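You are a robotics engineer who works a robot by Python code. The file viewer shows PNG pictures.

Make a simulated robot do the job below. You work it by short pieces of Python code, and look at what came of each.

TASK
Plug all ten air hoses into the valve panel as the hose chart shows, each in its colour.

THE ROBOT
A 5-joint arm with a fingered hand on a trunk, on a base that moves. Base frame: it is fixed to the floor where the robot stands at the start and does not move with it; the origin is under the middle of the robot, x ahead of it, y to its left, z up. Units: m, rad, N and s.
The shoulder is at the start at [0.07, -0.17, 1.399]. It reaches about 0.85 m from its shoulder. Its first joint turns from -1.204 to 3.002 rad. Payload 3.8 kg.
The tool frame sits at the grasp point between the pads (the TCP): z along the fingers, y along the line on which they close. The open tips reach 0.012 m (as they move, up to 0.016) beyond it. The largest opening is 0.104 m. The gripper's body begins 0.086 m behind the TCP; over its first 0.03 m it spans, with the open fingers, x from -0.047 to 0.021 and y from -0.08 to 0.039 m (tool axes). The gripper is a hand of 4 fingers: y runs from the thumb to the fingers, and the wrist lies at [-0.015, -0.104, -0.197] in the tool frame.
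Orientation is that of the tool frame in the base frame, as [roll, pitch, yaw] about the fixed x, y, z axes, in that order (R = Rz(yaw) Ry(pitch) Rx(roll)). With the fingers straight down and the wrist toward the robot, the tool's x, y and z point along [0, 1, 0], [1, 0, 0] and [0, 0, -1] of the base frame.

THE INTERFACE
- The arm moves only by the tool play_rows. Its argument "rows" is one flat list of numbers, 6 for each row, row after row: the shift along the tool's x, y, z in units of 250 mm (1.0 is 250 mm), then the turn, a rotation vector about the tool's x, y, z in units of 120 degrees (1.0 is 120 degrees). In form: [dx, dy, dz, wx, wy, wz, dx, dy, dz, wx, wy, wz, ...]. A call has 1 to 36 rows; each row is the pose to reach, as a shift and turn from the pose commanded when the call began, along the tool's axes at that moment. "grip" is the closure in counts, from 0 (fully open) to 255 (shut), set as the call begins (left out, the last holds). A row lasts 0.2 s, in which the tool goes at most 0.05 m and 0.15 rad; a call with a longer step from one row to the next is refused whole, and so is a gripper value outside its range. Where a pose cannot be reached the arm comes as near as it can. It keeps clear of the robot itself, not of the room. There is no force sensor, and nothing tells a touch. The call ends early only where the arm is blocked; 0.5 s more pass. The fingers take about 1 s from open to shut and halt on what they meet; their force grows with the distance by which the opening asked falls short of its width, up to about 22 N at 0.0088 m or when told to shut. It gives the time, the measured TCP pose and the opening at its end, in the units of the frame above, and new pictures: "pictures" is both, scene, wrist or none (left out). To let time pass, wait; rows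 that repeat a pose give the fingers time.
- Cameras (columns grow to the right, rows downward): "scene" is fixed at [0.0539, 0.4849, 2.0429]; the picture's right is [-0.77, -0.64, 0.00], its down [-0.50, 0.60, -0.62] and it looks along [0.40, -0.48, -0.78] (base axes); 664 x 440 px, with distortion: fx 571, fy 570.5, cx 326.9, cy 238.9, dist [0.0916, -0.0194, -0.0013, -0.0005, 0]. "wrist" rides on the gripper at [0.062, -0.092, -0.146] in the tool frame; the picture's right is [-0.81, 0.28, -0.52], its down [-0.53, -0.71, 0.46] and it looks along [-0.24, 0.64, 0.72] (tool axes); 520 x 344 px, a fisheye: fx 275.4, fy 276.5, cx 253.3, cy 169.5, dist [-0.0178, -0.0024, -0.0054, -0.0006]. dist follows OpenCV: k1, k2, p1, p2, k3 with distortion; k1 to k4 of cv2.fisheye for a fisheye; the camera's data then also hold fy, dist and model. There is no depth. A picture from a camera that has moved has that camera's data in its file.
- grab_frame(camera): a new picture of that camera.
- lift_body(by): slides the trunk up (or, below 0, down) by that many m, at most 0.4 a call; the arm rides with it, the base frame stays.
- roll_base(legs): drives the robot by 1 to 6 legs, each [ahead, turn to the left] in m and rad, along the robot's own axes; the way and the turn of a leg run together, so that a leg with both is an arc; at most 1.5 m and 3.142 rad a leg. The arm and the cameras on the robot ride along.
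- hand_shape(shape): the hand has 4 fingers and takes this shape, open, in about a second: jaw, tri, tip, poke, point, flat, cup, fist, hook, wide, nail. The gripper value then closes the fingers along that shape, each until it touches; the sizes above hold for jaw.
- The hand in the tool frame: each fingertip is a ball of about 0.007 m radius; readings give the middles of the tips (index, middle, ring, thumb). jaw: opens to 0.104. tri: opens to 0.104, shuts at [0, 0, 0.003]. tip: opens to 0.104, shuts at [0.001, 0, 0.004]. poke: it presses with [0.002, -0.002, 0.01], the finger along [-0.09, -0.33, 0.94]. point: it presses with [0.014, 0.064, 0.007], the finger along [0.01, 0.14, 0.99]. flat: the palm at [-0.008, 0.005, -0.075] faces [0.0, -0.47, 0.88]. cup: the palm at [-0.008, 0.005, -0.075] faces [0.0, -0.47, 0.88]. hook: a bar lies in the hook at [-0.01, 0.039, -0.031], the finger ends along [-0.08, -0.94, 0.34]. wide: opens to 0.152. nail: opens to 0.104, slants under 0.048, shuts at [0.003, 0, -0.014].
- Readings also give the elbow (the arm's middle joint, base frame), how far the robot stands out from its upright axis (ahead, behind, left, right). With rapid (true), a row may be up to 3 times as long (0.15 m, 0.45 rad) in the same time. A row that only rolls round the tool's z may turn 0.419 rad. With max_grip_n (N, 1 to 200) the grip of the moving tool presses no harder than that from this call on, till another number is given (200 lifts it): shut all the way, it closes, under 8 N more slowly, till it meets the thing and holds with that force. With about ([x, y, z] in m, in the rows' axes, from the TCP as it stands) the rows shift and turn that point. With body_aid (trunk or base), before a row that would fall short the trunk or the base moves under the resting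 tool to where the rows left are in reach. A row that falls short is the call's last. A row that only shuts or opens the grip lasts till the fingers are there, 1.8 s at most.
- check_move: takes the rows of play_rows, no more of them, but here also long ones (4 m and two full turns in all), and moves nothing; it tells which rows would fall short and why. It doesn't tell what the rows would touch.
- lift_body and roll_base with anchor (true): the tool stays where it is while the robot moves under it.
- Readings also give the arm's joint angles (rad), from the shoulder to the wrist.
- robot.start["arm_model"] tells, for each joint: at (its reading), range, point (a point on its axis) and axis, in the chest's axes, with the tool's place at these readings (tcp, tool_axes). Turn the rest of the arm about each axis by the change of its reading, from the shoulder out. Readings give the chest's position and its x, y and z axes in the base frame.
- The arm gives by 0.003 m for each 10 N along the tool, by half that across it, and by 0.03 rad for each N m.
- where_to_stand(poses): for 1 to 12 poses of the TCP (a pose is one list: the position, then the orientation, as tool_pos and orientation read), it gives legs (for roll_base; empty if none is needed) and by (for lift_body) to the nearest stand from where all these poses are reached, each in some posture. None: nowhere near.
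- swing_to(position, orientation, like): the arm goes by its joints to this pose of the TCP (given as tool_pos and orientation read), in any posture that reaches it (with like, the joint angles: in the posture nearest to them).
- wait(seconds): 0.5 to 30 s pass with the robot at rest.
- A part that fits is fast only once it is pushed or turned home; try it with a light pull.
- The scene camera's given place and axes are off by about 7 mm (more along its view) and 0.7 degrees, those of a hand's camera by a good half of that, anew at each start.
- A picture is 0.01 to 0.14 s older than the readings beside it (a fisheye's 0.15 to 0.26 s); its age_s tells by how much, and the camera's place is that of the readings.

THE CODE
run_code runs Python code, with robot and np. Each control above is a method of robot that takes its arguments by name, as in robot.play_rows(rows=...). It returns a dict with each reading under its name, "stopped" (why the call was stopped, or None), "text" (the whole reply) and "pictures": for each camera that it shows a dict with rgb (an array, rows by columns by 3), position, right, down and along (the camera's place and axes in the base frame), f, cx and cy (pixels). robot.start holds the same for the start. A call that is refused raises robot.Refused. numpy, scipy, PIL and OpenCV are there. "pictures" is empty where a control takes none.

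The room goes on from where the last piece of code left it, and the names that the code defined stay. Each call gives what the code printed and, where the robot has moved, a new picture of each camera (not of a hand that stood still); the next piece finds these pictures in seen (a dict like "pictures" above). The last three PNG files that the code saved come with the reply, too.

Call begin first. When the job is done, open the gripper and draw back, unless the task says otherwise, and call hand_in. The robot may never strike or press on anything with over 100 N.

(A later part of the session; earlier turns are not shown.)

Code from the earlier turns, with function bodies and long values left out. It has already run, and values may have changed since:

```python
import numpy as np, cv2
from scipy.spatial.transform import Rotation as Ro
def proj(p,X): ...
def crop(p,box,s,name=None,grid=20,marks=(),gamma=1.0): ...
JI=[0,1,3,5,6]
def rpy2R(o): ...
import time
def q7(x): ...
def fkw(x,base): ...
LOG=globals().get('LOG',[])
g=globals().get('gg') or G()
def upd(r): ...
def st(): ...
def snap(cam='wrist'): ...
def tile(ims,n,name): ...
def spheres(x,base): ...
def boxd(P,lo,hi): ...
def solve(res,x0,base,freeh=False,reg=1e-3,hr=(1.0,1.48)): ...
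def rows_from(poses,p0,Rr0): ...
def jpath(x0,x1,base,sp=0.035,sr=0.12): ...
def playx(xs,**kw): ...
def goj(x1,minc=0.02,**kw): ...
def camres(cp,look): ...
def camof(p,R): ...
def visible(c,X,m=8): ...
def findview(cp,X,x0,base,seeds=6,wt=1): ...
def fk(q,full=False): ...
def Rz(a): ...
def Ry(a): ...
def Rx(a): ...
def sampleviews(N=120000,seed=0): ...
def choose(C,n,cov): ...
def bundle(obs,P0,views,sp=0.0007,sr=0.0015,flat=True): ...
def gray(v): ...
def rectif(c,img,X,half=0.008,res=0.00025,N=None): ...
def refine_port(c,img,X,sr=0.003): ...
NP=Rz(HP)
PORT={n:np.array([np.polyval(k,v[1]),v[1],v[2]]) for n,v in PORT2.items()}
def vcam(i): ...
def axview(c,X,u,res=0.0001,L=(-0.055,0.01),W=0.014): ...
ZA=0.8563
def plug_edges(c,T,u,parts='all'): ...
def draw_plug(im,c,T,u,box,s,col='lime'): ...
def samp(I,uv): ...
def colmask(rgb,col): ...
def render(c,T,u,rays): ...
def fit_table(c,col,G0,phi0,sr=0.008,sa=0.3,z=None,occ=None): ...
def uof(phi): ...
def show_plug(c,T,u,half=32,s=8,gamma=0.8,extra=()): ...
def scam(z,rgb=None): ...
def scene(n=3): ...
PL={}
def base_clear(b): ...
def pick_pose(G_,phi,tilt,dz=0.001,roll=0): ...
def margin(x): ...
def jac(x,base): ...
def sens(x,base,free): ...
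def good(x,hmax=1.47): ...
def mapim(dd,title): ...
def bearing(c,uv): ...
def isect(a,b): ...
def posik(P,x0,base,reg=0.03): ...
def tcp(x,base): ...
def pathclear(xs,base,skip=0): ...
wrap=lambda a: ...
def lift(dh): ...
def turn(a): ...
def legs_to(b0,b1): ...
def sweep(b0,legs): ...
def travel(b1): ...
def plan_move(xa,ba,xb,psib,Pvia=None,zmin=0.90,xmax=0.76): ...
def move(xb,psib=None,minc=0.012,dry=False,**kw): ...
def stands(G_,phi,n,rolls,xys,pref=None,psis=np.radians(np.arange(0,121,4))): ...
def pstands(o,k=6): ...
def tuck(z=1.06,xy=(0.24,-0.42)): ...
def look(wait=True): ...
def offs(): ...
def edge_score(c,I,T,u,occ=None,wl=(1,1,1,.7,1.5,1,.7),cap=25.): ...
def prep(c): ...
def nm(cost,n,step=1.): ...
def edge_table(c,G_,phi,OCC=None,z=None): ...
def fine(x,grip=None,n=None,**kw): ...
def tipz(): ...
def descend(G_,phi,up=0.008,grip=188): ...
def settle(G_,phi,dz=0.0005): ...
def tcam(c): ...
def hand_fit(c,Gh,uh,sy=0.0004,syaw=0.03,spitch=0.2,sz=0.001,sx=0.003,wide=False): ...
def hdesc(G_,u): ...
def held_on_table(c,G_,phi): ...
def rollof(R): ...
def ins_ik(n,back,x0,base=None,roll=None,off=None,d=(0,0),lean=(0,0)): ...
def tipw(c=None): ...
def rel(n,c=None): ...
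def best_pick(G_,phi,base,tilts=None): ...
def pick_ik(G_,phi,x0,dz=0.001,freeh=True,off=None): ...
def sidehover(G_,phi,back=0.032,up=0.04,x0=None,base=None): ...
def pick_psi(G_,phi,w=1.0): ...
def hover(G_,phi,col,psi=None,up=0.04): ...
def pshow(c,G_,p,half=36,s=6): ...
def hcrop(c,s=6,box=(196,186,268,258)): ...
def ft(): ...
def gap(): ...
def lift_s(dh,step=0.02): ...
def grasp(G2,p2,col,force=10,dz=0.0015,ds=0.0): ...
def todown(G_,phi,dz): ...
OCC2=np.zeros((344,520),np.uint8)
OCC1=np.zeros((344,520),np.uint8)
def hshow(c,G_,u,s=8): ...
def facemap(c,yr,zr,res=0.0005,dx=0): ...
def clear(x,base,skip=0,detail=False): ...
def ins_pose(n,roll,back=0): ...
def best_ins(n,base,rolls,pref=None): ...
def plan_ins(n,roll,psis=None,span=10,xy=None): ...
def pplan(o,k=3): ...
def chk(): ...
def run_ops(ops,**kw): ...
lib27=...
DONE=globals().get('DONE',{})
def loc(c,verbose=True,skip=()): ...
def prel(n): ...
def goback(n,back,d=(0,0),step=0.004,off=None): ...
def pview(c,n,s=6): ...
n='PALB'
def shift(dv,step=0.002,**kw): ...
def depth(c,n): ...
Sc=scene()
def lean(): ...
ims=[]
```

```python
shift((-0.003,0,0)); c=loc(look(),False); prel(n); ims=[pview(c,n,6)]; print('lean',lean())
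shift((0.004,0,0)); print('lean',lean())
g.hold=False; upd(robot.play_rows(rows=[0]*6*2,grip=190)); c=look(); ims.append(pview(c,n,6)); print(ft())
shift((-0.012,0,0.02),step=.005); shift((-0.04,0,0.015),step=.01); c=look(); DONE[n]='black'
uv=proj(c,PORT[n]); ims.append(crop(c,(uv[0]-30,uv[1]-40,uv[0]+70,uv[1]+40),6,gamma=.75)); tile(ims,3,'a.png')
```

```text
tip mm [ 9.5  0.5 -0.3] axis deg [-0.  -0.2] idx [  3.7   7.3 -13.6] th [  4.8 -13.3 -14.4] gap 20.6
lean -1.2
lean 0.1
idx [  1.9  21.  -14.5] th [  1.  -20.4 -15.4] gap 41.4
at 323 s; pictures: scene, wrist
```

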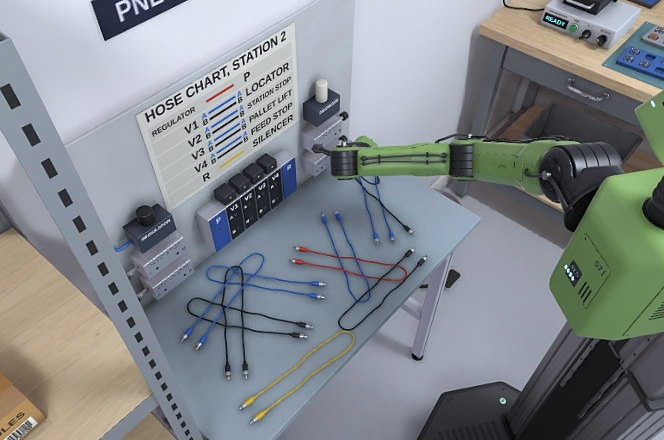

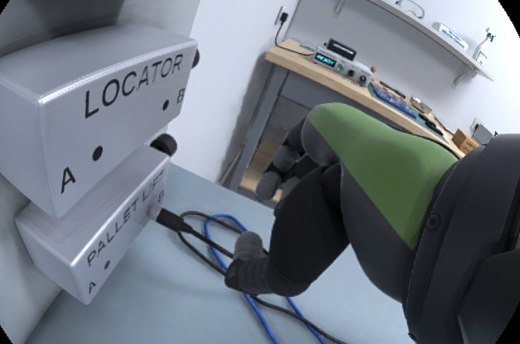

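```python
lib29=r'''
def lean(): return round(float(-(g.cax[0,2]-0.0003)*1000),1)
def seated(c,n,s=7):
    """depth of the plug in port n, from its outline"""
    I=prep(c); u=NP[:,0]; ds=np.arange(0.002,0.0111,0.0002); sc=[]
    for d in ds:
        e,a,L=edge_score(c,I,PORT[n]+u*d,u,wl=(0,.5,.5,.5,2,0,1.5),cap=25.); sc.append(e.sum())
    d=ds[int(np.argmax(sc))]; print(n,'depth %.1f mm'%(d*1000))
    return show_plug(c,PORT[n]+u*0.009,u,half=36,s=s,gamma=.7)
'''
open('lib29.py','w').write(lib29); exec(lib29)
c=loc(c); ims.append(seated(c,n,6)); tile(ims,2,'b.png')
Sc=scene(); G_,phi=fit_table(Sc,'black',*PL['kR1'][:2],sr=0.009); print(G_,np.degrees(phi))
g.Gh=np.array([0.004,-.003,-.0118]); g.uh=np.array([np.cos(.33),0,np.sin(.33)])
print([(round(a[0],2),round(a[1],2),a[2].round(2)) for a in pick_psi(G_,phi,0)[:3]])
pplan(plan_ins('V3B',0))
```

```text
loc ['LOCA', 'LOCB', 'PALA', 'V2A'] shift [-0.4 -1.  -0.5] res [0.5 0.1 0.2 0.3]
PALB depth 8.2 mm
[ 0.5153 -0.4042  0.8563] 168.18157950485946
[(np.float64(1.22), np.float64(0.45), array([-0.83,  2.12,  1.68,  0.74,  1.6 ,  1.14])), (np.float64(1.24), np.float64(0.49), array([-0.88,  2.06,  1.66,  0.72,  1.56,  1.16])), (np.float64(1.26), np.float64(1.61), array([-1.  ,  0.71,  0.49,  1.27,  1.1 ,  1.38]))]
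1.74 1.29 [ 0.5634  0.8352  0.5769 -1.5783  2.3817  1.3628] (-7, -0.0, 2.6, 0.016)
1.88 1.26 [ 0.558   0.8406  0.7309 -1.7067  2.3531  1.3299] (-6, -0.0, 2.1, 0.016)
2.11 1.33 [ 0.5802  0.8425  0.4425 -1.477   2.3953  1.3819] (-8, -0.0, 3.5, 0.016)
at 323 s; pictures: b.png
```

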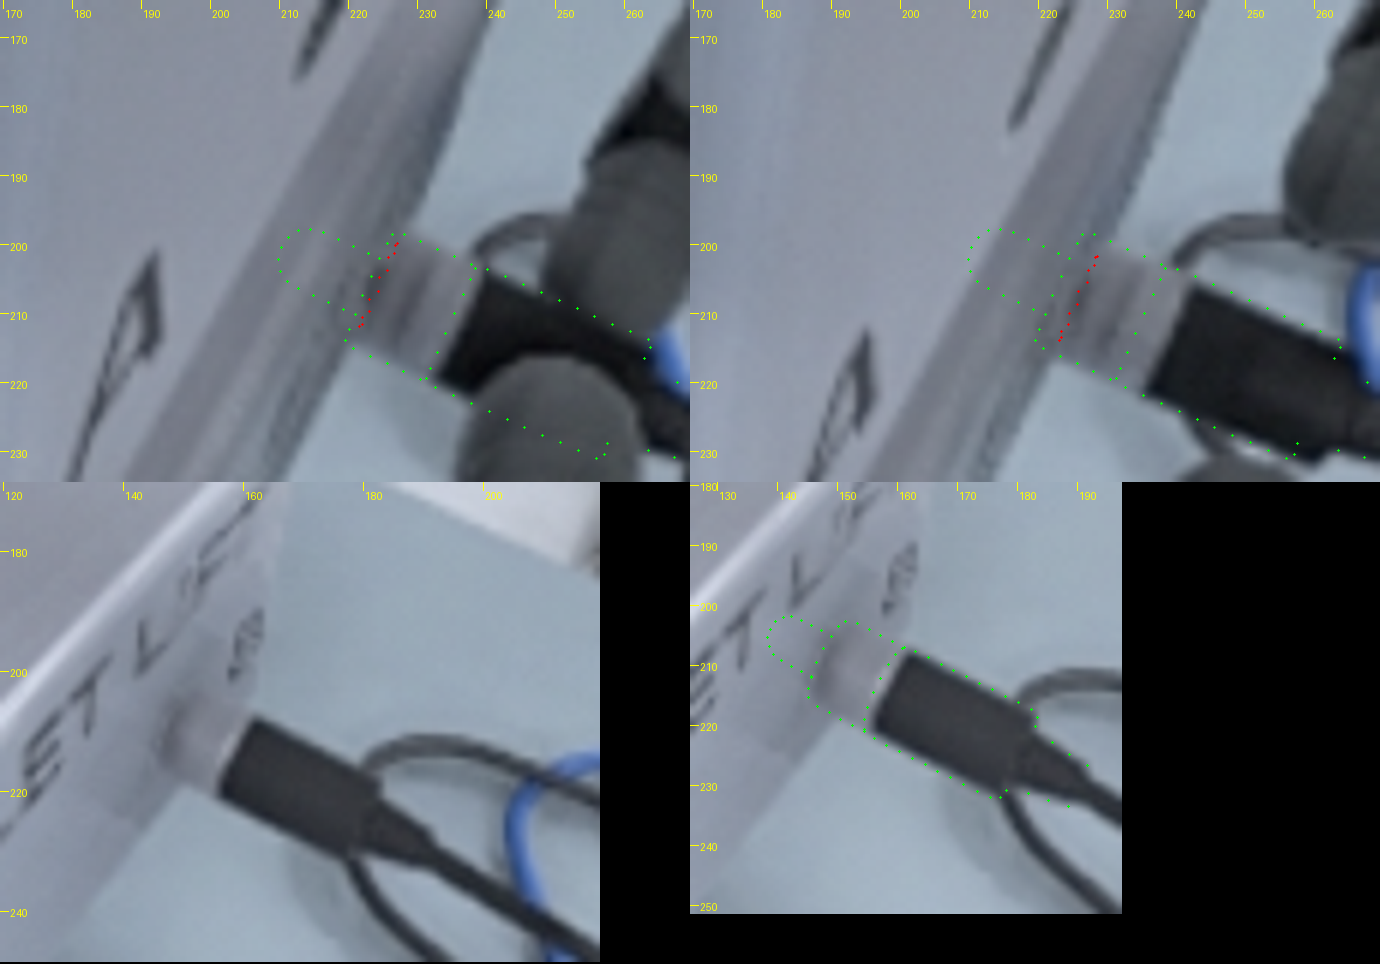

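```python
lib30=r'''
GN=np.array([0.0045,-.003,-.0118]); UN=np.array([np.cos(.33),0,np.sin(.33)])
def stands(G_,phi,n,roll,xys=None,span=6):
    g.Gh,g.uh=GN.copy(),UN.copy(); o=[]
    xys=xys or [tuple(g.base[:2])]+[(x,y) for x in(-0.06,0,0.06) for y in np.arange(-0.38,0.3,0.075)]
    for xy in xys:
        bs=[(xy[0],xy[1],a) for a in np.radians(np.arange(0,125,4))]; bs=[b for b in bs if base_clear(b)>0.02]
        pk=[(b,best_pick(G_,phi,b,(g.tilt,))) for b in bs]; pk=[a for a in pk if a[1]]
        if not pk: continue
        ii=[(b,best_ins(n,b,(roll,roll-span,roll+span),roll)) for b in bs]; ii=[a for a in ii if a[1]]
        mv=0.35*(np.linalg.norm(np.array(xy)-g.base[:2])>0.01)
        c=[(mv+v[0]+w[0]+abs(b2[2]-b[2])*1.2+0.1*np.abs(v[1]-w[1]).sum()+max(0,.9-w[1][2])*1.5+max(0,w[1][5]-1.42)*10+0.05*abs(w[2]-roll),b,b2[2],v,w) for b,v in pk for b2,w in ii]
        if c: o.append(min(c,key=lambda a:a[0]))
    o.sort(key=lambda a:a[0]); return o
def away():
    """hand up and back from the panel"""
    P=tcp(g.x,g.base); Q=np.array([min(P[0],0.66),P[1],max(P[2],1.03)])
    if np.linalg.norm(Q-P)>0.01: goj(posik(Q,g.x,g.base)[0],0.01)
def goto_stand(b):
    if np.linalg.norm(np.array(b[:2])-g.base[:2])>0.012:
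        g.sp,g.sr=0.04,0.13; away(); lift(max(0,1.40-g.x[5])); tuck(); travel(b)
def go_pick(G_,phi,col,b=None):
    g.sp,g.sr=0.04,0.13
    if b is not None: goto_stand(b)
    away()
    o=pick_psi(G_,phi,0)
    if not o: raise Exception('no pick heading')
    psi=min(o,key=lambda a:a[0]+2*abs(a[1]-(g.base[2] if b is None else b[2])))[1]
    c,G2,p2=hover(G_,phi,col,psi); g.pk=(G2,p2,col); return pshow(c,G2,p2)
def grasp(ds=0.002,opn=190,zc=-0.0025):
    G2,p2,col=g.pk; Gg=G2-ds*uof(p2); g.sp,g.sr=0.02,0.09
    x,e=pick_ik(Gg,p2,np.r_[g.x[:5],g.x[5]-0.04],dz=0,off=offs())
    if np.abs(e[:3]).max()>.5 or abs(e[3])>2.5 or abs(e[4])>4 or abs(e[5])>4: raise Exception('poor ik %s'%e)
    upd(robot.play_rows(rows=[0]*6,grip=opn)); playx(jpath(g.x,np.r_[x[:5],g.x[5]],g.base,0.015,0.08)); lift(x[5]+0.008-g.x[5]); c=look()
    G3,p3=fit_table(c,col,G2,p2,sr=0.002,sa=.05,occ=OCC1); G3,p3=edge_table(c,G3,p3,OCC1); print('refit',((G3-G2)*1000).round(1),np.degrees(p3-p2).round(1))
    if np.linalg.norm(G3-G2)>0.004 or abs(p3-p2)>0.12: G3,p3=G2,p2; print('kept hover fit')
    ims=[pshow(c,G3,p3,s=5)]; Gg=G3-ds*uof(p3)
    x,e=pick_ik(Gg,p3,g.x,dz=0.006,freeh=False,off=offs()); x2,e2=pick_ik(Gg,p3,x,dz=zc,freeh=False,off=offs())
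    if abs(e2[4])>2.5 or abs(e2[3])>1.5 or abs(e2[5])>3:
        xf,ef=pick_ik(Gg,p3,g.x,dz=0,off=offs()); print('trunk fix',e2.round(1),round(xf[5]-g.x[5],4))
        if xf[5]-g.x[5]<-0.012:
            fine(pick_ik(Gg,p3,g.x,dz=0.006+g.x[5]-xf[5],freeh=False,off=offs())[0])
        if abs(xf[5]-g.x[5])>0.005: lift(xf[5]-g.x[5]); look()
        x,e=pick_ik(Gg,p3,g.x,dz=0.006,freeh=False,off=offs()); x2,e2=pick_ik(Gg,p3,x,dz=zc,freeh=False,off=offs())
    playx(jpath(g.x,x,g.base,.004,.03)+jpath(x,x2,g.base,.003,.03)); c=look(); print('down',e2.round(1),tipz())
    if np.mean(tipz())>0.858:
        fine(pick_ik(Gg,p3,g.x,dz=np.mean(tipz())-ZA-0.002,freeh=False,off=offs())[0]); c=look(); print('down2',tipz())
    upd(robot.play_rows(rows=[0]*6*5,grip=255,max_grip_n=10)); cg=look()
    Gh0,uh0=held_on_table(cg,G3,p3); print('shut',ft(),hdesc(Gh0,uh0)); ims.append(hshow(cg,Gh0,uh0,6))
    lift(0.008); lift(0.014); upd(robot.play_rows(rows=[0]*6*2,grip=255,max_grip_n=18)); c=look()
    f=np.array(g.r['fingertips']); g.G0=Gh0+np.array([0,0,0.001]); g.u0=uh0
    g.Gh,g.uh=hand_fit(c,g.G0,uh0); print('up',ft(),hdesc(g.Gh,g.uh)); ims.append(hshow(c,g.Gh,g.uh,6))
    g.hold=True; chk(); g.G0,g.u0=g.Gh.copy(),g.uh.copy()
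    return ims
def refit(c,wide=True):
    g.Gh,g.uh=hand_fit(c,g.G0,g.u0,wide=wide); print('hand',hdesc(g.Gh,g.uh)); return hshow(c,g.Gh,g.uh,6)
def carry(n,roll,span=6,up=0.05):
    g.sp,g.sr=0.022,0.09; o=plan_ins(n,roll,span=span); pplan(o,1)
    if not o: raise Exception('no insertion plan')
    g.plan=o[0]; lift(min(up,1.485-g.x[5])); chk(); move(o[0][3],o[0][1])
    upd(robot.play_rows(rows=[0]*6,grip=255,max_grip_n=200)); c=loc(look()); im=refit(c); prel(n); return [im]
def approach(n,d=(0,0)):
    x,e,r=ins_ik(n,-0.014,g.x,off=offs(),d=d); cl=clear(x,g.base,2); print('final roll %.1f clear %.3f err %.2f'%(r,cl,e))
    if cl<0.002 or e>0.5: raise Exception('replan')
    goback(n,0.02,d,step=.008); c=loc(look()); refit(c,False); prel(n)
    goback(n,0.005,d); c=loc(look()); prel(n); return [pview(c,n,5)]
def slip(c):
    t=tcam(c); I=prep(t); ey=np.cross(np.cross(g.uh,[0,1,0]),g.uh); ey/=np.linalg.norm(ey); best=(-1,0,0)
    for s in np.arange(-0.001,0.0111,0.00025):
        for y in np.arange(-0.003,0.0031,0.0005):
            P,Q,L=plug_edges(t,g.Gh+(.026-s)*g.uh+y*ey,g.uh); k=L==4; a=proj(t,P[k]); nn=proj(t,Q[k])-a; nn/=np.linalg.norm(nn,axis=1)[:,None]
            A=samp(I,(a+1.2*nn)*3+1); B=samp(I,(a-1.2*nn)*3+1); ok=OCC2[a[:,1].round().astype(int),a[:,0].round().astype(int)]==0
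            sat=lambda X:X.max(1)-X.min(1)
            v=(A.mean(1)-B.mean(1)) if g.pk[2]=='black' else (sat(B)-sat(A))
            v=(v*ok).sum()
            if v>best[0]: best=(v,s,y)
    return best[1],best[2]
def status(n,cmd):
    c=loc(look(),False); e,a=rel(n); s,y=slip(c); print('cmd %.0f hand %s slip %.1f side %.1f depth %.1f lean %.1f gap %.1f'%(cmd*1000,(e*1000).round(1),s*1000,y*1000,(e[0]-s)*1000,lean()-g.l0,gap()*1000)); return c,e[0]-s,s
def push(n,d=(0,0)):
    g.l0=lean(); goback(n,-0.003,d,step=.002); g.cmd=0.003; c,dep,s=status(n,g.cmd); ims=[pview(c,n,5)]
    if dep<0.0012: print('NOT ENTERED'); return ims,False
    for st_ in (0.003,0.003,0.003,0.003,0.002,0.002,0.002,0.002):
        shift((st_,0,0)); g.cmd+=st_; c,dep,s=status(n,g.cmd)
        if g.cmd<0.0061 and dep<0.0028: print('NOT ENTERED'); return ims+[pview(c,n,5)],False
        if dep>0.0072 and lean()-g.l0>1.3: return ims+[pview(c,n,5)],True
        if s>0.008 or lean()-g.l0>5.5 or gap()<0.016: break
    print('NO CLICK'); return ims+[pview(c,n,5)],False
def finish(n,up=(-0.012,0,0.02),out=(-0.04,0,0.015),opn=190):
    b=(lean()-g.l0+1.1)*0.0029; shift((-b,0,0)); g.cmd-=b; c,dep,s=status(n,g.cmd)
    if dep<0.007: print('CAME OUT?'); return [pview(c,n,5)]
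    shift((max(0.0005,-(lean()-g.l0)*0.003),0,0)); g.hold=False
    upd(robot.play_rows(rows=[0]*6*2,grip=opn)); shift(up,step=.005); shift(out,step=.01); DONE[n]=g.pk[2]; c=loc(look())
    return [seated(c,n,5)]
g.k=0
def out(ims,n=4): g.k+=1; tile(ims,min(n,len(ims)),'o%d.png'%g.k)
'''
open('lib30.py','w').write(lib30); exec(lib30)
t0=time.time(); o=stands(G_,phi,'V3B',0); pstands(o); print(time.time()-t0)
```

```text
3.5 [ 0.   -0.29  1.61] 1.26 [-1.    0.71  0.49  1.27  1.1   1.38] [ 0.59  0.88  0.78 -1.78  2.31  1.3 ] 0
3.66 [ 0.06 -0.3   1.61] 1.26 [-1.03  0.62  0.71  1.07  1.01  1.42] [ 0.44  0.73  0.8  -1.69  2.49  1.4 ] 0
3.82 [ 0.   -0.38  1.75] 1.47 [-0.89  0.65  0.45  1.17  1.16  1.42] [ 0.71  1.01  0.58 -1.78  2.3   1.24] 0
3.85 [ 0.06 -0.38  1.61] 1.4 [-1.01  0.68  0.94  0.83  1.08  1.44] [ 0.56  0.78  0.61 -1.67  2.51  1.38] 0
3.88 [ 0.06 -0.23  1.61] 1.12 [-1.05  0.58  0.45  1.34  0.97  1.38] [ 0.35  0.71  1.01 -1.75  2.44  1.39] 0
4.04 [ 0.06 -0.08  0.14] 0.91 [-0.96  2.2   1.39  1.12  1.33  1.13] [ 0.25  0.72  1.09 -1.62  2.33  1.41] 0
2.5631754398345947
at 323 s; pictures: none, as the robot has not moved
```

```python
ims=[go_pick(G_,phi,'black',(g.base[0],g.base[1],0.49))]
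ims+=grasp(); out(ims)
```

```text
move atltaltaltallat clear 0.079 box [ 0.55 -0.48  0.94] [ 0.67 -0.36  1.03]
plug [ 0.5152 -0.4056  0.8563] 169.8
refit [ 0.1 -0.5  0. ] 0.2
trunk fix [-0.1 -0.1  0.1  0.1  3.4 -0.2] -0.0111
down [-0.  -0.   0.   0.   0.8 -0. ] [0.857, 0.8579]
shut idx [  4.4   6.2 -15.4] th [  2.8 -16.4 -17.2] gap 22.7 G [  4.2  -7.4 -14.1] tilt 19.4 yaw -3.8 tip [28.7 -9.1 -5.4]
up idx [  6.3   7.6 -12.8] th [  2.5 -14.2 -14.7] gap 22.2 G [  5.5  -7.  -13.7] tilt 17.0 yaw -3.5 tip [30.3 -8.5 -6.1]
at 363 s; pictures: scene, wrist, o1.png
```

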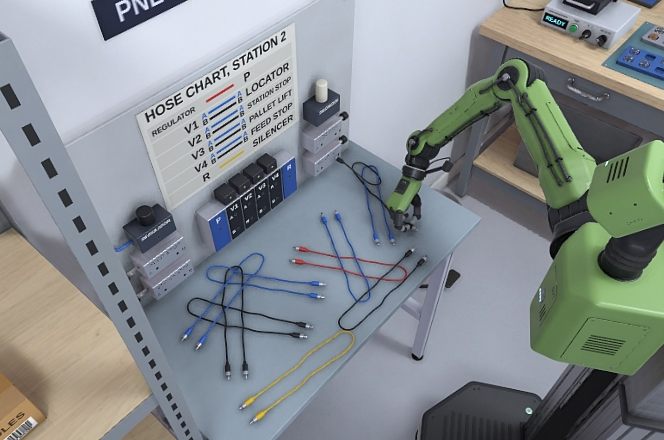

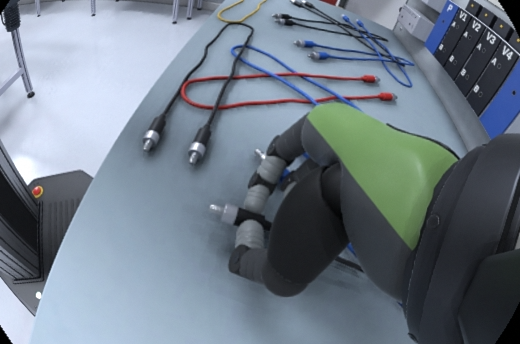

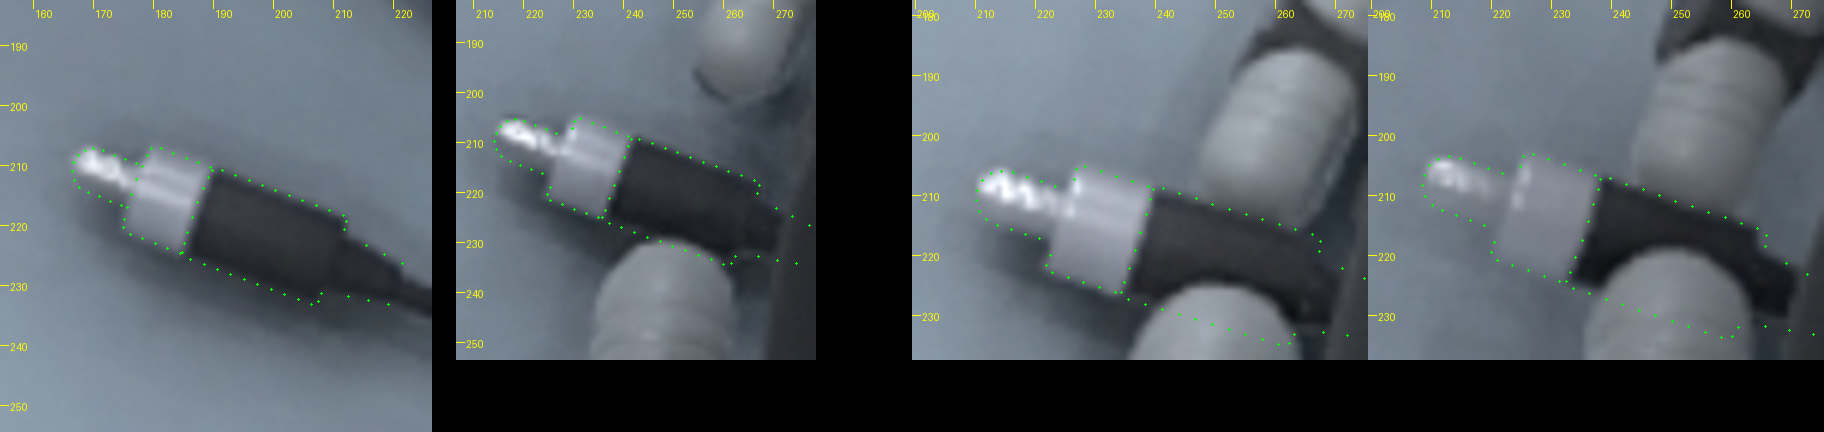

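```python
def mid(): f=np.array(g.r['fingertips']); return (f[0]+f[3])/2
lib30=lib30.replace("Gh0,uh0=held_on_table(cg,G3,p3); print('shut'","m0=mid(); Gh0,uh0=held_on_table(cg,G3,p3); print('shut'").replace("g.G0=Gh0+np.array([0,0,0.001]); g.u0=uh0","g.G0=prior(Gh0,m0); g.u0=uh0")
lib30+=r'''
def mid(): f=np.array(g.r['fingertips']); return (f[0]+f[3])/2
def prior(Gh0,m0):
    a=Gh0+mid()-m0; b=mid()+np.array([0,-.0011,.0027]); b[0]=a[0]; print('priors',(a*1000).round(1),(b*1000).round(1)); return (a+b)/2
'''
open('lib30.py','w').write(lib30); k_=g.k; exec(lib30.replace('g.k=0',''))
g.G0=prior(np.array([4.2,-7.4,-14.1])/1000,np.array([3.6,-5.1,-16.3])/1000); refit(g.c); g.G0,g.u0=g.Gh.copy(),g.uh.copy()
n='V3B'; ims=carry(n,0); ims+=approach(n); out(ims)
```

```text
priors [  5.   -5.6 -11.5] [  5.   -4.4 -11. ]
hand G [  4.7  -5.1 -10.9] tilt 17.4 yaw -3.9 tip [29.5 -6.8 -3.2]
2.57 1.29 [ 0.6222  0.8534  0.5733 -1.6705  2.3794  1.3389] (-8, -0.0, 2.8, 0.015)
move taltallattaltal clear 0.039 box [ 0.52 -0.37  0.9 ] [ 0.72 -0.1   0.95]
loc ['FEEDA', 'V1A', 'V1B', 'V2A', 'V2B', 'V3A', 'V3B', 'V4A'] shift [ 0.5 -0.9 -1.2] res [0.4 0.5 1.6 0.8 0.9 0.4 0.8 0.2]
hand G [  4.4  -5.2 -10.5] tilt 14.4 yaw -2.8 tip [29.5 -6.5 -4. ]
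tip mm [-47.8   1.2   0.1] axis deg [-0.8  3. ] idx [  4.    5.7 -12.3] th [  3.7 -14.1 -13.2] gap 19.8
final roll 2.9 clear 0.013 err 0.00
loc ['V1A', 'V2A'] shift [-0.7 -0.5  0.2] res [0.  0.1]
hand G [  4.4  -5.2 -10.1] tilt 12.4 yaw -2.7 tip [29.8 -6.5 -4.5]
tip mm [-20.2   0.4   0.8] axis deg [-0.1  2.1] idx [  4.    5.7 -12.3] th [  3.7 -14.1 -13.2] gap 19.8
loc: no ports
tip mm [-4.4  1.4  1.5] axis deg [ 0.1 -0.1] idx [  4.    5.7 -12.3] th [  3.4 -13.8 -13.4] gap 19.5
at 394 s; pictures: scene, wrist, o2.png
```

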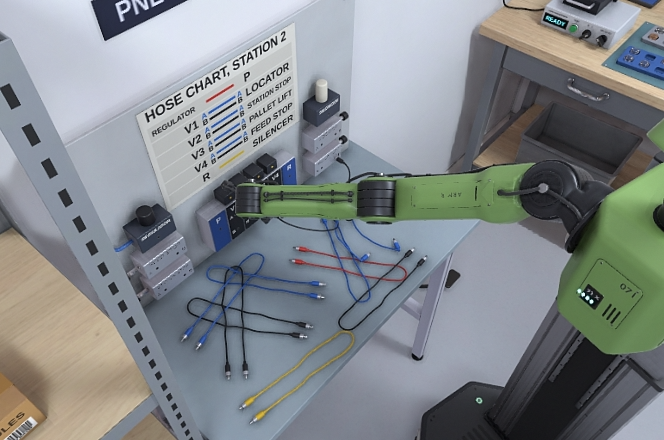

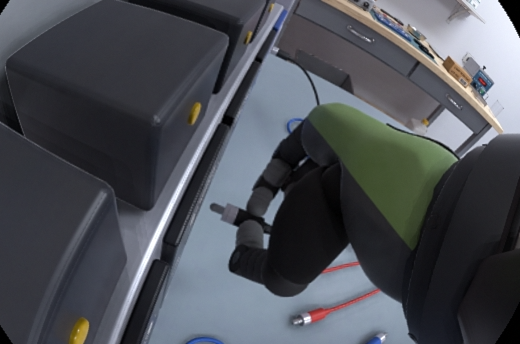

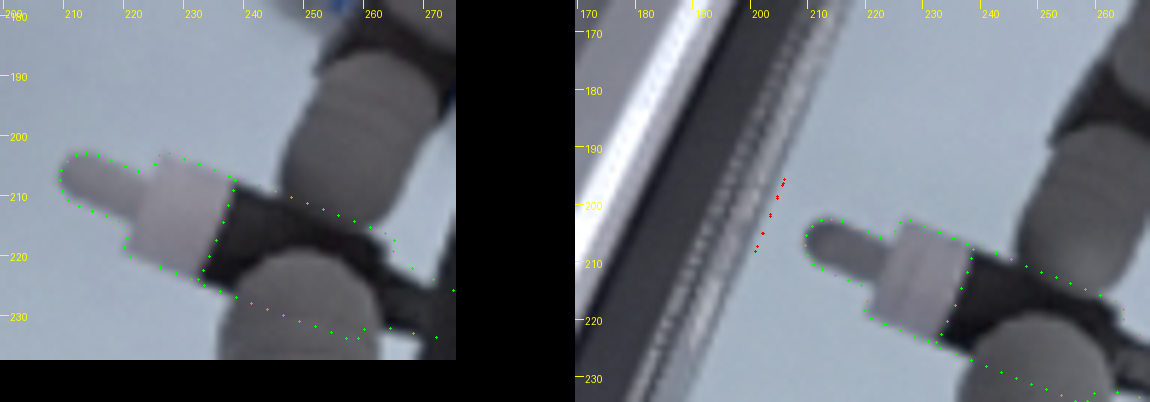

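```python
lib27=lib27.replace("    I=gray(c); X=[];U=[];Wt=[];N=[]\n","    if not c.get('b'):\n        rgb=c['rgb']; p_=c['tp']+BIAS; R_=c['tR']; c=camof(p_,R_); c.update(rgb=rgb,tp=p_,tR=R_,b=1); g.pe=p_; g.c=c\n    I=gray(c); X=[];U=[];Wt=[];N=[]\n").replace("c2.update(rgb=c['rgb'],","c2.update(b=1,rgb=c['rgb'],")+"\nBIAS=np.array([-.0003,-.0004,-.0005])\n"
open('lib27.py','w').write(lib27); exec(lib27)
c=loc(look()); ims=[refit(c)]; prel(n)
x,e,r=ins_ik(n,-0.014,g.x,off=offs()); print(clear(x,g.base,detail=True).round(3))
goback(n,0.002); c=loc(look()); prel(n)
i2,ok=push(n); ims+=i2; out(ims)
```

```text
loc: no ports
hand G [  4.6  -5.4 -10.7] tilt 13.2 yaw -3.0 tip [29.8 -6.7 -4.8]
tip mm [-4.8  1.3  1.2] axis deg [ 0.4 -1. ] idx [  4.    5.7 -12.3] th [  3.4 -13.8 -13.4] gap 19.5
[0.008 0.007 0.01  0.005 0.013 0.041 0.004 0.006 0.012 0.011 0.019 0.048 0.015 0.283 0.213 0.128 0.355]
loc: no ports
tip mm [-2.  -0.9 -1.2] axis deg [-0.1  0.1] idx [  4.    5.7 -12.3] th [  4.4 -14.9 -13.6] gap 20.6
cmd 3 hand [1.  1.2 0.8] slip 0.5 side 0.0 depth 0.5 lean 1.1 gap 19.0
NOT ENTERED
at 397 s; pictures: scene, wrist, o3.png
```

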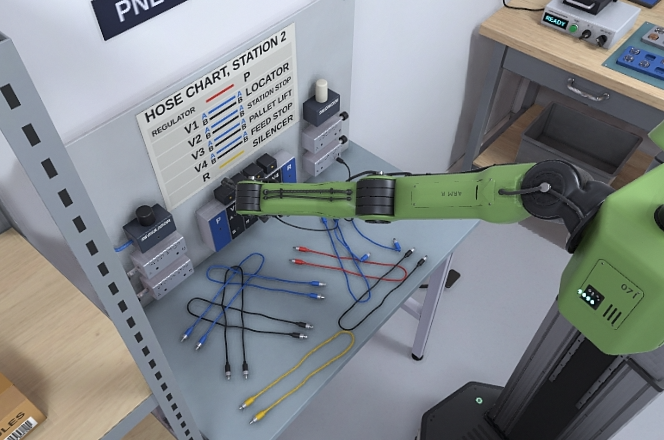

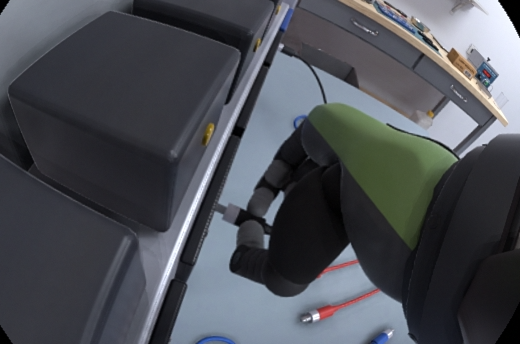

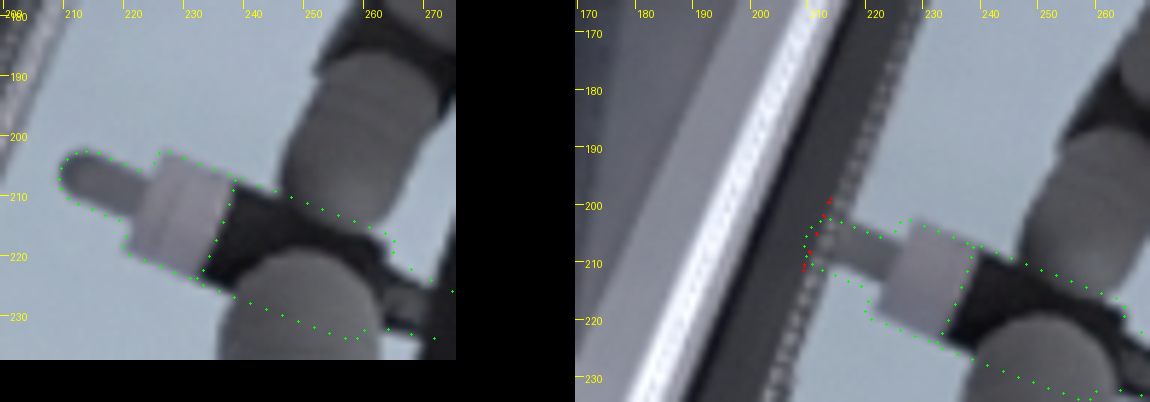

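```python
shift((-0.006,0,0)); c=loc(look()); prel(n)
Th=g.Gh+.026*g.uh
for l in LOG[-13:]:
    x=np.r_[np.array(l['joint angles'])[JI],l['chest position'][2]]; p,R=fk(q7(x)); Cx=np.array(l['chest axes']).T; pw=np.array(l['chest position'])+Cx@p; Rw=Cx@R; Rt=rpy2R(l['orientation'])
    print(l['clock'],'tool',(NP.T@(l['tool_pos']+Rt@Th-PORT[n])*1000).round(1),'fk',(NP.T@(pw+Rw@Th-PORT[n])*1000).round(1),'roll %.2f'%np.degrees(rollof(Rt)),np.degrees(NP.T@Rt@g.uh)[1:].round(2),x)
print(sens(g.x,g.base,NP[:,0]))
```

```text
loc: no ports
tip mm [-4.2  0.   0.4] axis deg [ 0.1 -0.3] idx [  4.    5.7 -12.3] th [  3.5 -14.4 -13.9] gap 20.2
389.9 tool [-48.5   2.4   2.3] fk [-48.4   2.5   2.6] roll -7.52 [-0.11  4.25] [ 0.428   0.817   0.899  -1.937   2.449   1.3391]
390.4 tool [-48.5   2.3   2.4] fk [-48.3   2.6   2.2] roll -7.52 [-0.11  4.25] [ 0.428   0.817   0.899  -1.937   2.449   1.3386]
391.9 tool [-19.4   1.3   0.9] fk [-20.5   0.7   1.5] roll -4.36 [0.21 1.14] [ 0.557   0.841   0.689  -1.801   2.353   1.3386]
392.4 tool [-19.5   1.6   1. ] fk [-20.3   1.3   2. ] roll -4.36 [0.21 1.19] [ 0.557   0.841   0.691  -1.801   2.354   1.3386]
393.7 tool [-4.2  1.   1.5] fk [-4.7  0.4  2.2] roll -1.04 [ 0.38 -1.13] [ 0.667   0.859   0.525  -1.698   2.285   1.3386]
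394.3 tool [-4.2  0.9  1.6] fk [-4.5  1.   2.7] roll -1.04 [ 0.38 -0.9 ] [ 0.667   0.859   0.527  -1.698   2.286   1.3386]
394.8 tool [-4.3  0.8  1.4] fk [-4.5  1.   2.7] roll -1.04 [ 0.43 -0.96] [ 0.667   0.859   0.527  -1.698   2.286   1.3386]
395.3 tool [-1.8 -1.2 -1.8] fk [-3.  -0.2 -0.2] roll -0.65 [-0.16  0.2 ] [ 0.663   0.857   0.52   -1.681   2.306   1.3386]
395.8 tool [-1.8 -1.  -1.7] fk [-3.  -0.2 -0.2] roll -0.65 [-0.16  0.2 ] [ 0.663   0.857   0.52   -1.681   2.306   1.3386]
396.9 tool [1.9 0.9 1.2] fk [-0.4  0.1  1.3] roll 0.65 [-0.03 -0.01] [ 0.695   0.862   0.476  -1.648   2.295   1.3382]
397.4 tool [1.8 0.8 1.2] fk [-0.1  0.5  1.7] roll 0.65 [-0.15  0.16] [ 0.695   0.862   0.478  -1.648   2.295   1.3382]
398.9 tool [-3.3  0.1  0.5] fk [-4.6  0.4  0.6] roll -0.93 [ 0.17 -0.27] [ 0.66    0.857   0.531  -1.691   2.299   1.3379]
399.4 tool [-3.3  0.2  0.4] fk [-4.5  0.1  0.3] roll -0.93 [ 0.17 -0.27] [ 0.661   0.857   0.529  -1.691   2.299   1.3378]
(np.float64(13.872834553937876), np.float64(4.792003996865464))
at 399 s; pictures: scene, wrist
```

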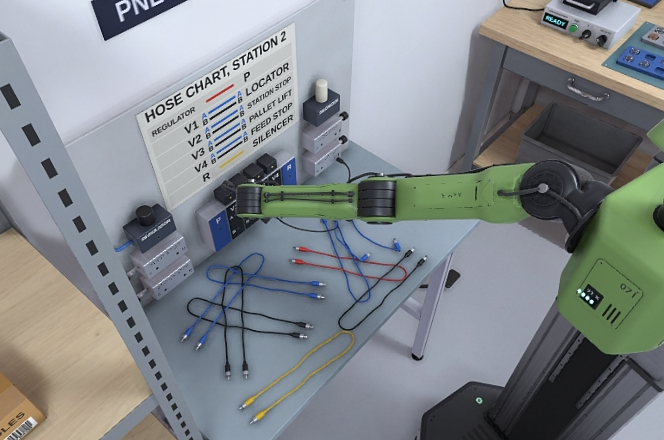

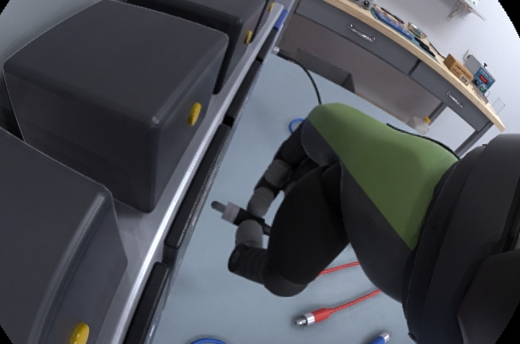

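```python
lib31=r'''
g.fb=getattr(g,'fb',np.array([0.0004,-0.0008,-0.0009]))
def fkpose():
    p,R=fk(g.q); u_,_,v_=np.linalg.svd(g.cax); Cx=u_@v_; return g.chest+Cx@p,Cx@R
def see(verbose=False):
    """fused pose: tool, camera and joint readings, then ports if any are seen"""
    c=look(); pf,Rf=fkpose(); p=((c['tp']+BIAS)*1.4+(pf+g.fb))/2.4; R=Ro.from_matrix([c['tR'],Rf]).mean([2,1]).as_matrix()
    rgb=c['rgb']; c=camof(p,R); c.update(rgb=rgb,tp=p,tR=R,b=1); g.pe,g.Re,g.c=p,R,c
    g.np=0; c=loc(c,verbose)
    if g.np>=3: g.fb=0.5*g.fb+0.5*(c['tp']-pf)
    return c
def rayd(n):
    d=NP.T@(PORT[n]-g.c['position']); return d[1:]/np.linalg.norm(d[1:])
def goback(n,back,d=(0,0),step=0.004,gain=None):
    off=offs(); e,a=rel(n); b0=-e[0]; k=int(np.ceil(abs(back-b0)/step-1e-6)) or 1; xs=[]; x=g.x
    gain=(1.0 if g.np>=3 or np.linalg.norm(e[1:]-d)>0.003 else 0.6) if gain is None else gain
    dd=e[1:]+(np.array(d)-e[1:])*gain
    for t in np.linspace(0,1,k+1)[1:]:
        x,err,r=ins_ik(n,b0+(back-b0)*t,x,off=off,d=dd); xs.append(x)
        if err>0.7: raise Exception('ik %s'%err)
    pre=jpath(g.x,xs[0],g.base,0.006,0.04); cl=pathclear(xs,g.base,2)
    if cl<0.0: raise Exception('clear %s'%cl)
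    return playx(pre[:-1]+xs)
def status(n,cmd):
    c=see(); e,a=rel(n); s,y=slip(c); print('cmd %.0f hand %s slip %.1f side %.1f depth %.1f lean %.1f gap %.1f'%(cmd*1000,(e*1000).round(1),s*1000,y*1000,(e[0]-s)*1000,lean()-g.l0,gap()*1000)); return c,e[0]-s,s
def approach(n,d=(0,0)):
    x,e,r=ins_ik(n,-0.014,g.x,off=offs(),d=d); cl=clear(x,g.base,2); print('final roll %.1f clear %.3f err %.2f'%(r,cl,e))
    if cl<0.002 or e>0.5: raise Exception('replan')
    goback(n,0.028,d,step=.008); c=see(True); refit(c,False); prel(n)
    goback(n,0.014,d,step=.005); c=see(True); refit(c,False); prel(n)
    goback(n,0.004,d); c=see(True); prel(n); return [pview(c,n,5)]
def poke(n,d):
    g.l0=lean(); goback(n,0.002,d,step=.002); shift((0.0055,0,0)); g.cmd=0.0035; c,dep,s=status(n,g.cmd)
    return c,(dep>0.0018 and lean()-g.l0<1.0) or dep>0.0025
def home(n):
    for st_ in (0.003,0.003,0.003,0.003,0.002,0.002,0.002,0.002):
        shift((st_,0,0)); g.cmd+=st_; c,dep,s=status(n,g.cmd)
        if g.cmd<0.0071 and dep<0.0028: print('NOT ENTERED'); return c,False
        if dep>0.0072 and lean()-g.l0>1.3: return c,True
        if s>0.008 or lean()-g.l0>5.5 or gap()<0.016: break
    print('NO CLICK'); return c,False
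def push(n,ts=(0,),d0=(0,0)):
    ims=[]
    for t in ts:
        d=np.array(d0)+rayd(n)*t; 
        if ims: shift((0,*(d-dl))); see()
        dl=d; c,ok=poke(n,d); ims.append(pview(c,n,4.5))
        if ok: 
            c,ok=home(n); ims.append(pview(c,n,4.5)); return ims,ok
        print('not entered at',t); shift((-0.0075,0,0)); c=see(); refit(c,False)
    return ims,False
'''
lib27=lib27.replace("    X=np.array(X);U=np.array(U)\n","    X=np.array(X);U=np.array(U); g.np=len(X)\n"); open('lib27.py','w').write(lib27); exec(lib27)
lib30=lib30.replace("c=loc(look()); im=refit(c); prel(n)","c=see(True); im=refit(c); prel(n)").replace("DONE[n]=g.pk[2]; c=loc(look())","DONE[n]=g.pk[2]; c=see()").replace('g.k=0\n',''); open('lib30.py','w').write(lib30); exec(lib30)
open('lib31.py','w').write(lib31); exec(lib31)
c=see(); ims=[refit(c)]; prel(n)
i2,ok=push(n,(0.0014,-0.001)); out(ims+i2)
```

```text
hand G [  4.5  -5.2 -10.1] tilt 8.6 yaw -0.9 tip [30.2 -5.6 -6.2]
tip mm [-4.2 -1.5  1.3] axis deg [-1.8  4.3] idx [  4.    5.7 -12.3] th [  3.5 -14.4 -13.9] gap 20.2
cmd 4 hand [1.7 0.5 1.5] slip 0.8 side 0.5 depth 0.9 lean 1.5 gap 19.9
not entered at 0.0014
hand G [  4.1  -5.  -10.6] tilt 10.4 yaw -0.9 tip [29.7 -5.5 -5.9]
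cmd 4 hand [3.3 1.4 2.1] slip 0.5 side -0.5 depth 2.8 lean 0.8 gap 19.4
cmd 7 hand [4.5 1.2 2. ] slip 0.8 side 0.5 depth 3.7 lean 1.4 gap 19.4
cmd 10 hand [5.6 1.7 1.4] slip 3.5 side 3.0 depth 2.1 lean 2.2 gap 19.4
cmd 12 hand [9.5 1.3 1.2] slip 2.8 side 3.0 depth 6.8 lean 2.0 gap 19.0
cmd 16 hand [12.2  0.3  1.6] slip 8.8 side 3.0 depth 3.5 lean 2.8 gap 19.0
NO CLICK
at 413 s; pictures: scene, wrist
```

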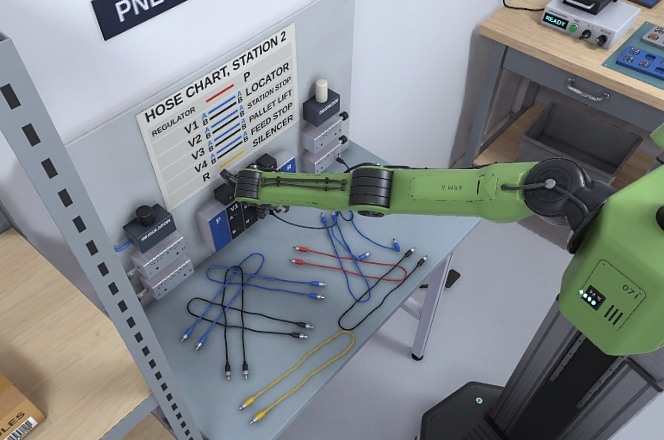

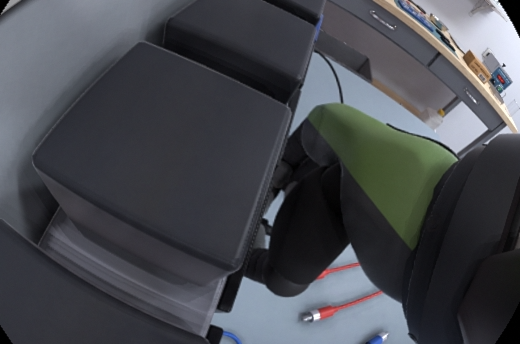

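```python
import os; print(sorted(os.listdir('.')))
ims=[]
for d in (-0.006,-0.003,-0.003):
    shift((d,0,0)); g.cmd+=d; c,dep,s=status(n,g.cmd); ims.append(pview(c,n,4.5))
out(ims)
```

```text
['.link', '.mark', '.new', '.shown', 'a.png', 'b.png', 'lib.py', 'lib10.py', 'lib11.py', 'lib12.py', 'lib13.py', 'lib14.py', 'lib15.py', 'lib16.py', 'lib17.py', 'lib18.py', 'lib19.py', 'lib2.py', 'lib20.py', 'lib21.py', 'lib22.py', 'lib23.py', 'lib24.py', 'lib25.py', 'lib26.py', 'lib27.py', 'lib28.py', 'lib29.py', 'lib3.py', 'lib30.py', 'lib31.py', 'lib4.py', 'lib5.py', 'lib6.py', 'lib7.py', 'lib8.py', 'lib9.py', 'now.json', 'o1.png', 'o2.png', 'o3.png', 'o4.png', 'pics', 'printed.txt', 'views.pk']
cmd 10 hand [10.   1.1  2. ] slip 3.3 side 1.5 depth 6.8 lean 0.0 gap 19.5
cmd 6 hand [9.6 0.1 2.1] slip 1.3 side -3.0 depth 8.4 lean -1.1 gap 19.7
cmd 3 hand [5.8 0.8 0.9] slip 3.0 side 3.0 depth 2.8 lean -1.0 gap 19.1
at 417 s; pictures: scene, wrist, o5.png
```

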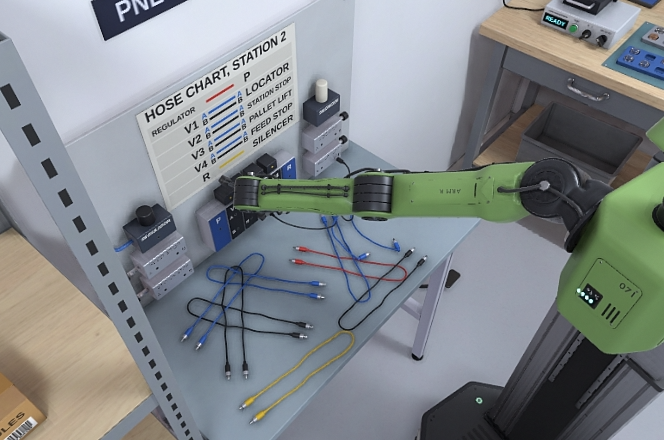

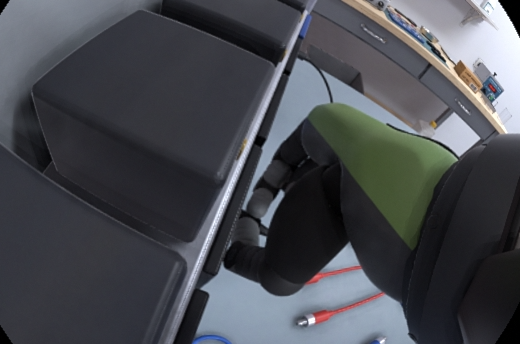

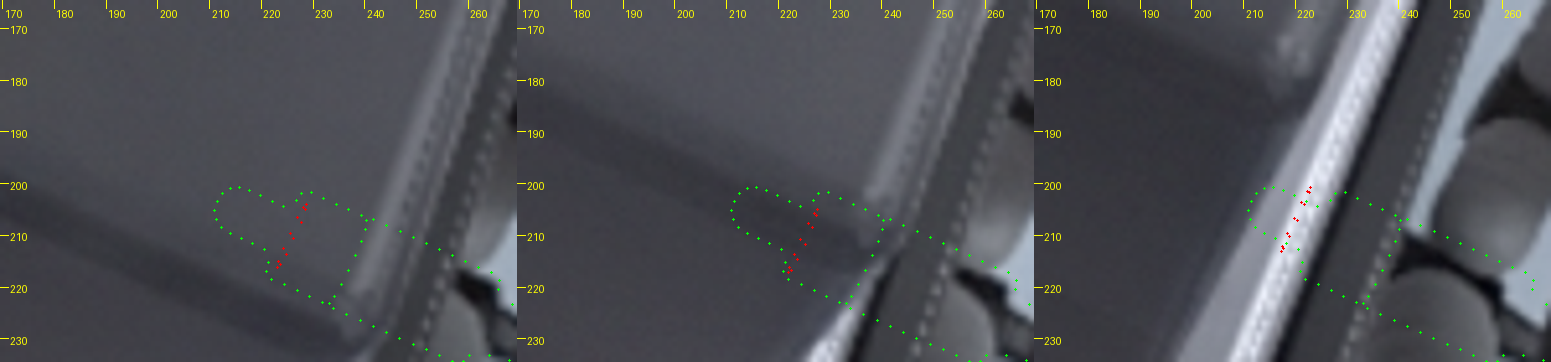

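View /workdir/runs/start0/o4.png

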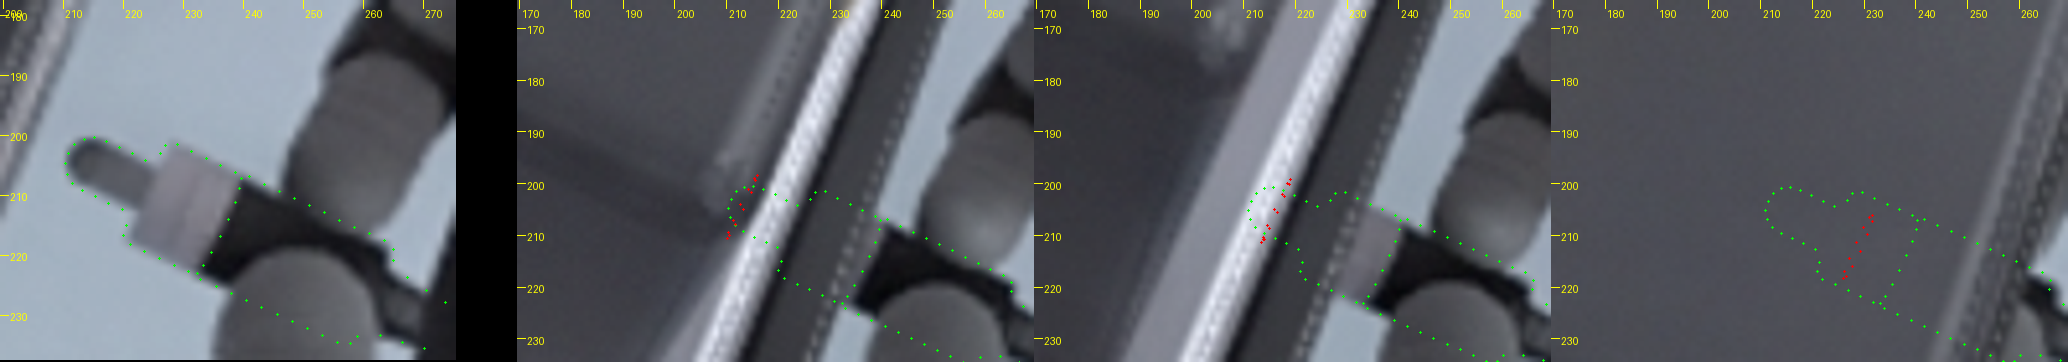

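```python
for d in (0.003,0.002,0.002,0.002,0.002,0.002,0.001):
    shift((d,0,0)); g.cmd+=d; c=see(); e,a=rel(n); print('cmd %.1f'%(g.cmd*1000),(e*1000).round(1),'lean',round(lean()-g.l0,1),ft())
```

```text
cmd 6.5 [ 5.6 -0.4  0.3] lean 0.0 idx [  4.2   5.5 -12.4] th [  5.1 -13.8 -14. ] gap 19.4
cmd 8.5 [8.1 0.1 1. ] lean 0.4 idx [  4.    5.7 -12.5] th [  3.3 -14.4 -13.9] gap 20.2
cmd 10.5 [9.  0.2 1.4] lean 1.5 idx [  4.    5.7 -12.5] th [  3.3 -14.4 -13.9] gap 20.2
cmd 12.5 [10.6  1.   2. ] lean 1.6 idx [  4.    5.7 -12.5] th [  2.1 -13.6 -14.5] gap 19.5
cmd 14.5 [11.4  0.   1.8] lean 2.0 idx [  4.    5.7 -12.5] th [  2.1 -13.6 -14.5] gap 19.5
cmd 16.5 [12.   1.2  2.3] lean 2.8 idx [  4.    5.7 -12.5] th [  1.7 -13.3 -14.8] gap 19.3
cmd 17.5 [12.8  0.7  2.5] lean 3.4 idx [  4.    5.7 -12.5] th [  1.1 -12.9 -15.2] gap 19.0
at 425 s; pictures: scene, wrist
```

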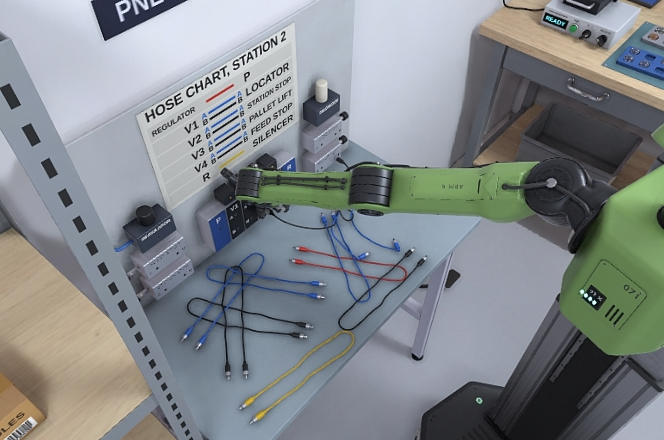

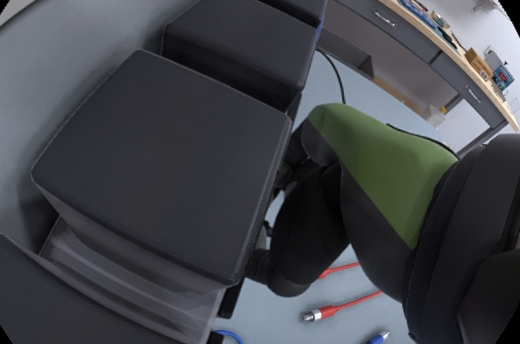

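```python
lib32=r'''
def pivot(deg):
    """lean the hand about the pinch; the plug keeps its place"""
    p0,Ra=fkw(g.x,g.base); G0=p0+Ra@g.Gh; a0=Ra@g.uh; xs=[]; x=g.x; k=int(abs(deg)/2.5)+1
    for t in np.linspace(0,1,k+1)[1:]:
        u=Ry(-np.radians(deg*t))@g.uh
        x,e=solve(lambda p,R:np.r_[(p+R@g.Gh-G0)*1000,(R@u-a0)*100],x,g.base,reg=0.02); xs.append(x)
        if e>0.7: raise Exception('pivot ik %s'%e)
    print('pivot roll %.1f -> %.1f'%(np.degrees(rollof(Ra)),np.degrees(rollof(fkw(x,g.base)[1]))))
    if pathclear(xs,g.base,2)<0: raise Exception('pivot clear')
    playx(xs); g.uh=u
'''
open('lib32.py','w').write(lib32); exec(lib32)
shift((-0.008,0,0)); print(lean()-g.l0); g.hold=False
upd(robot.play_rows(rows=[0]*6*2,grip=205)); pivot(14); c=see(True); out([seated(c,n,7)])
```

```text
0.1
pivot roll 3.1 -> -0.7
loc ['V2A'] shift [-0.2  0.4 -0.2] res [0.]
V3B depth 8.8 mm
at 430 s; pictures: scene, wrist, o6.png
```

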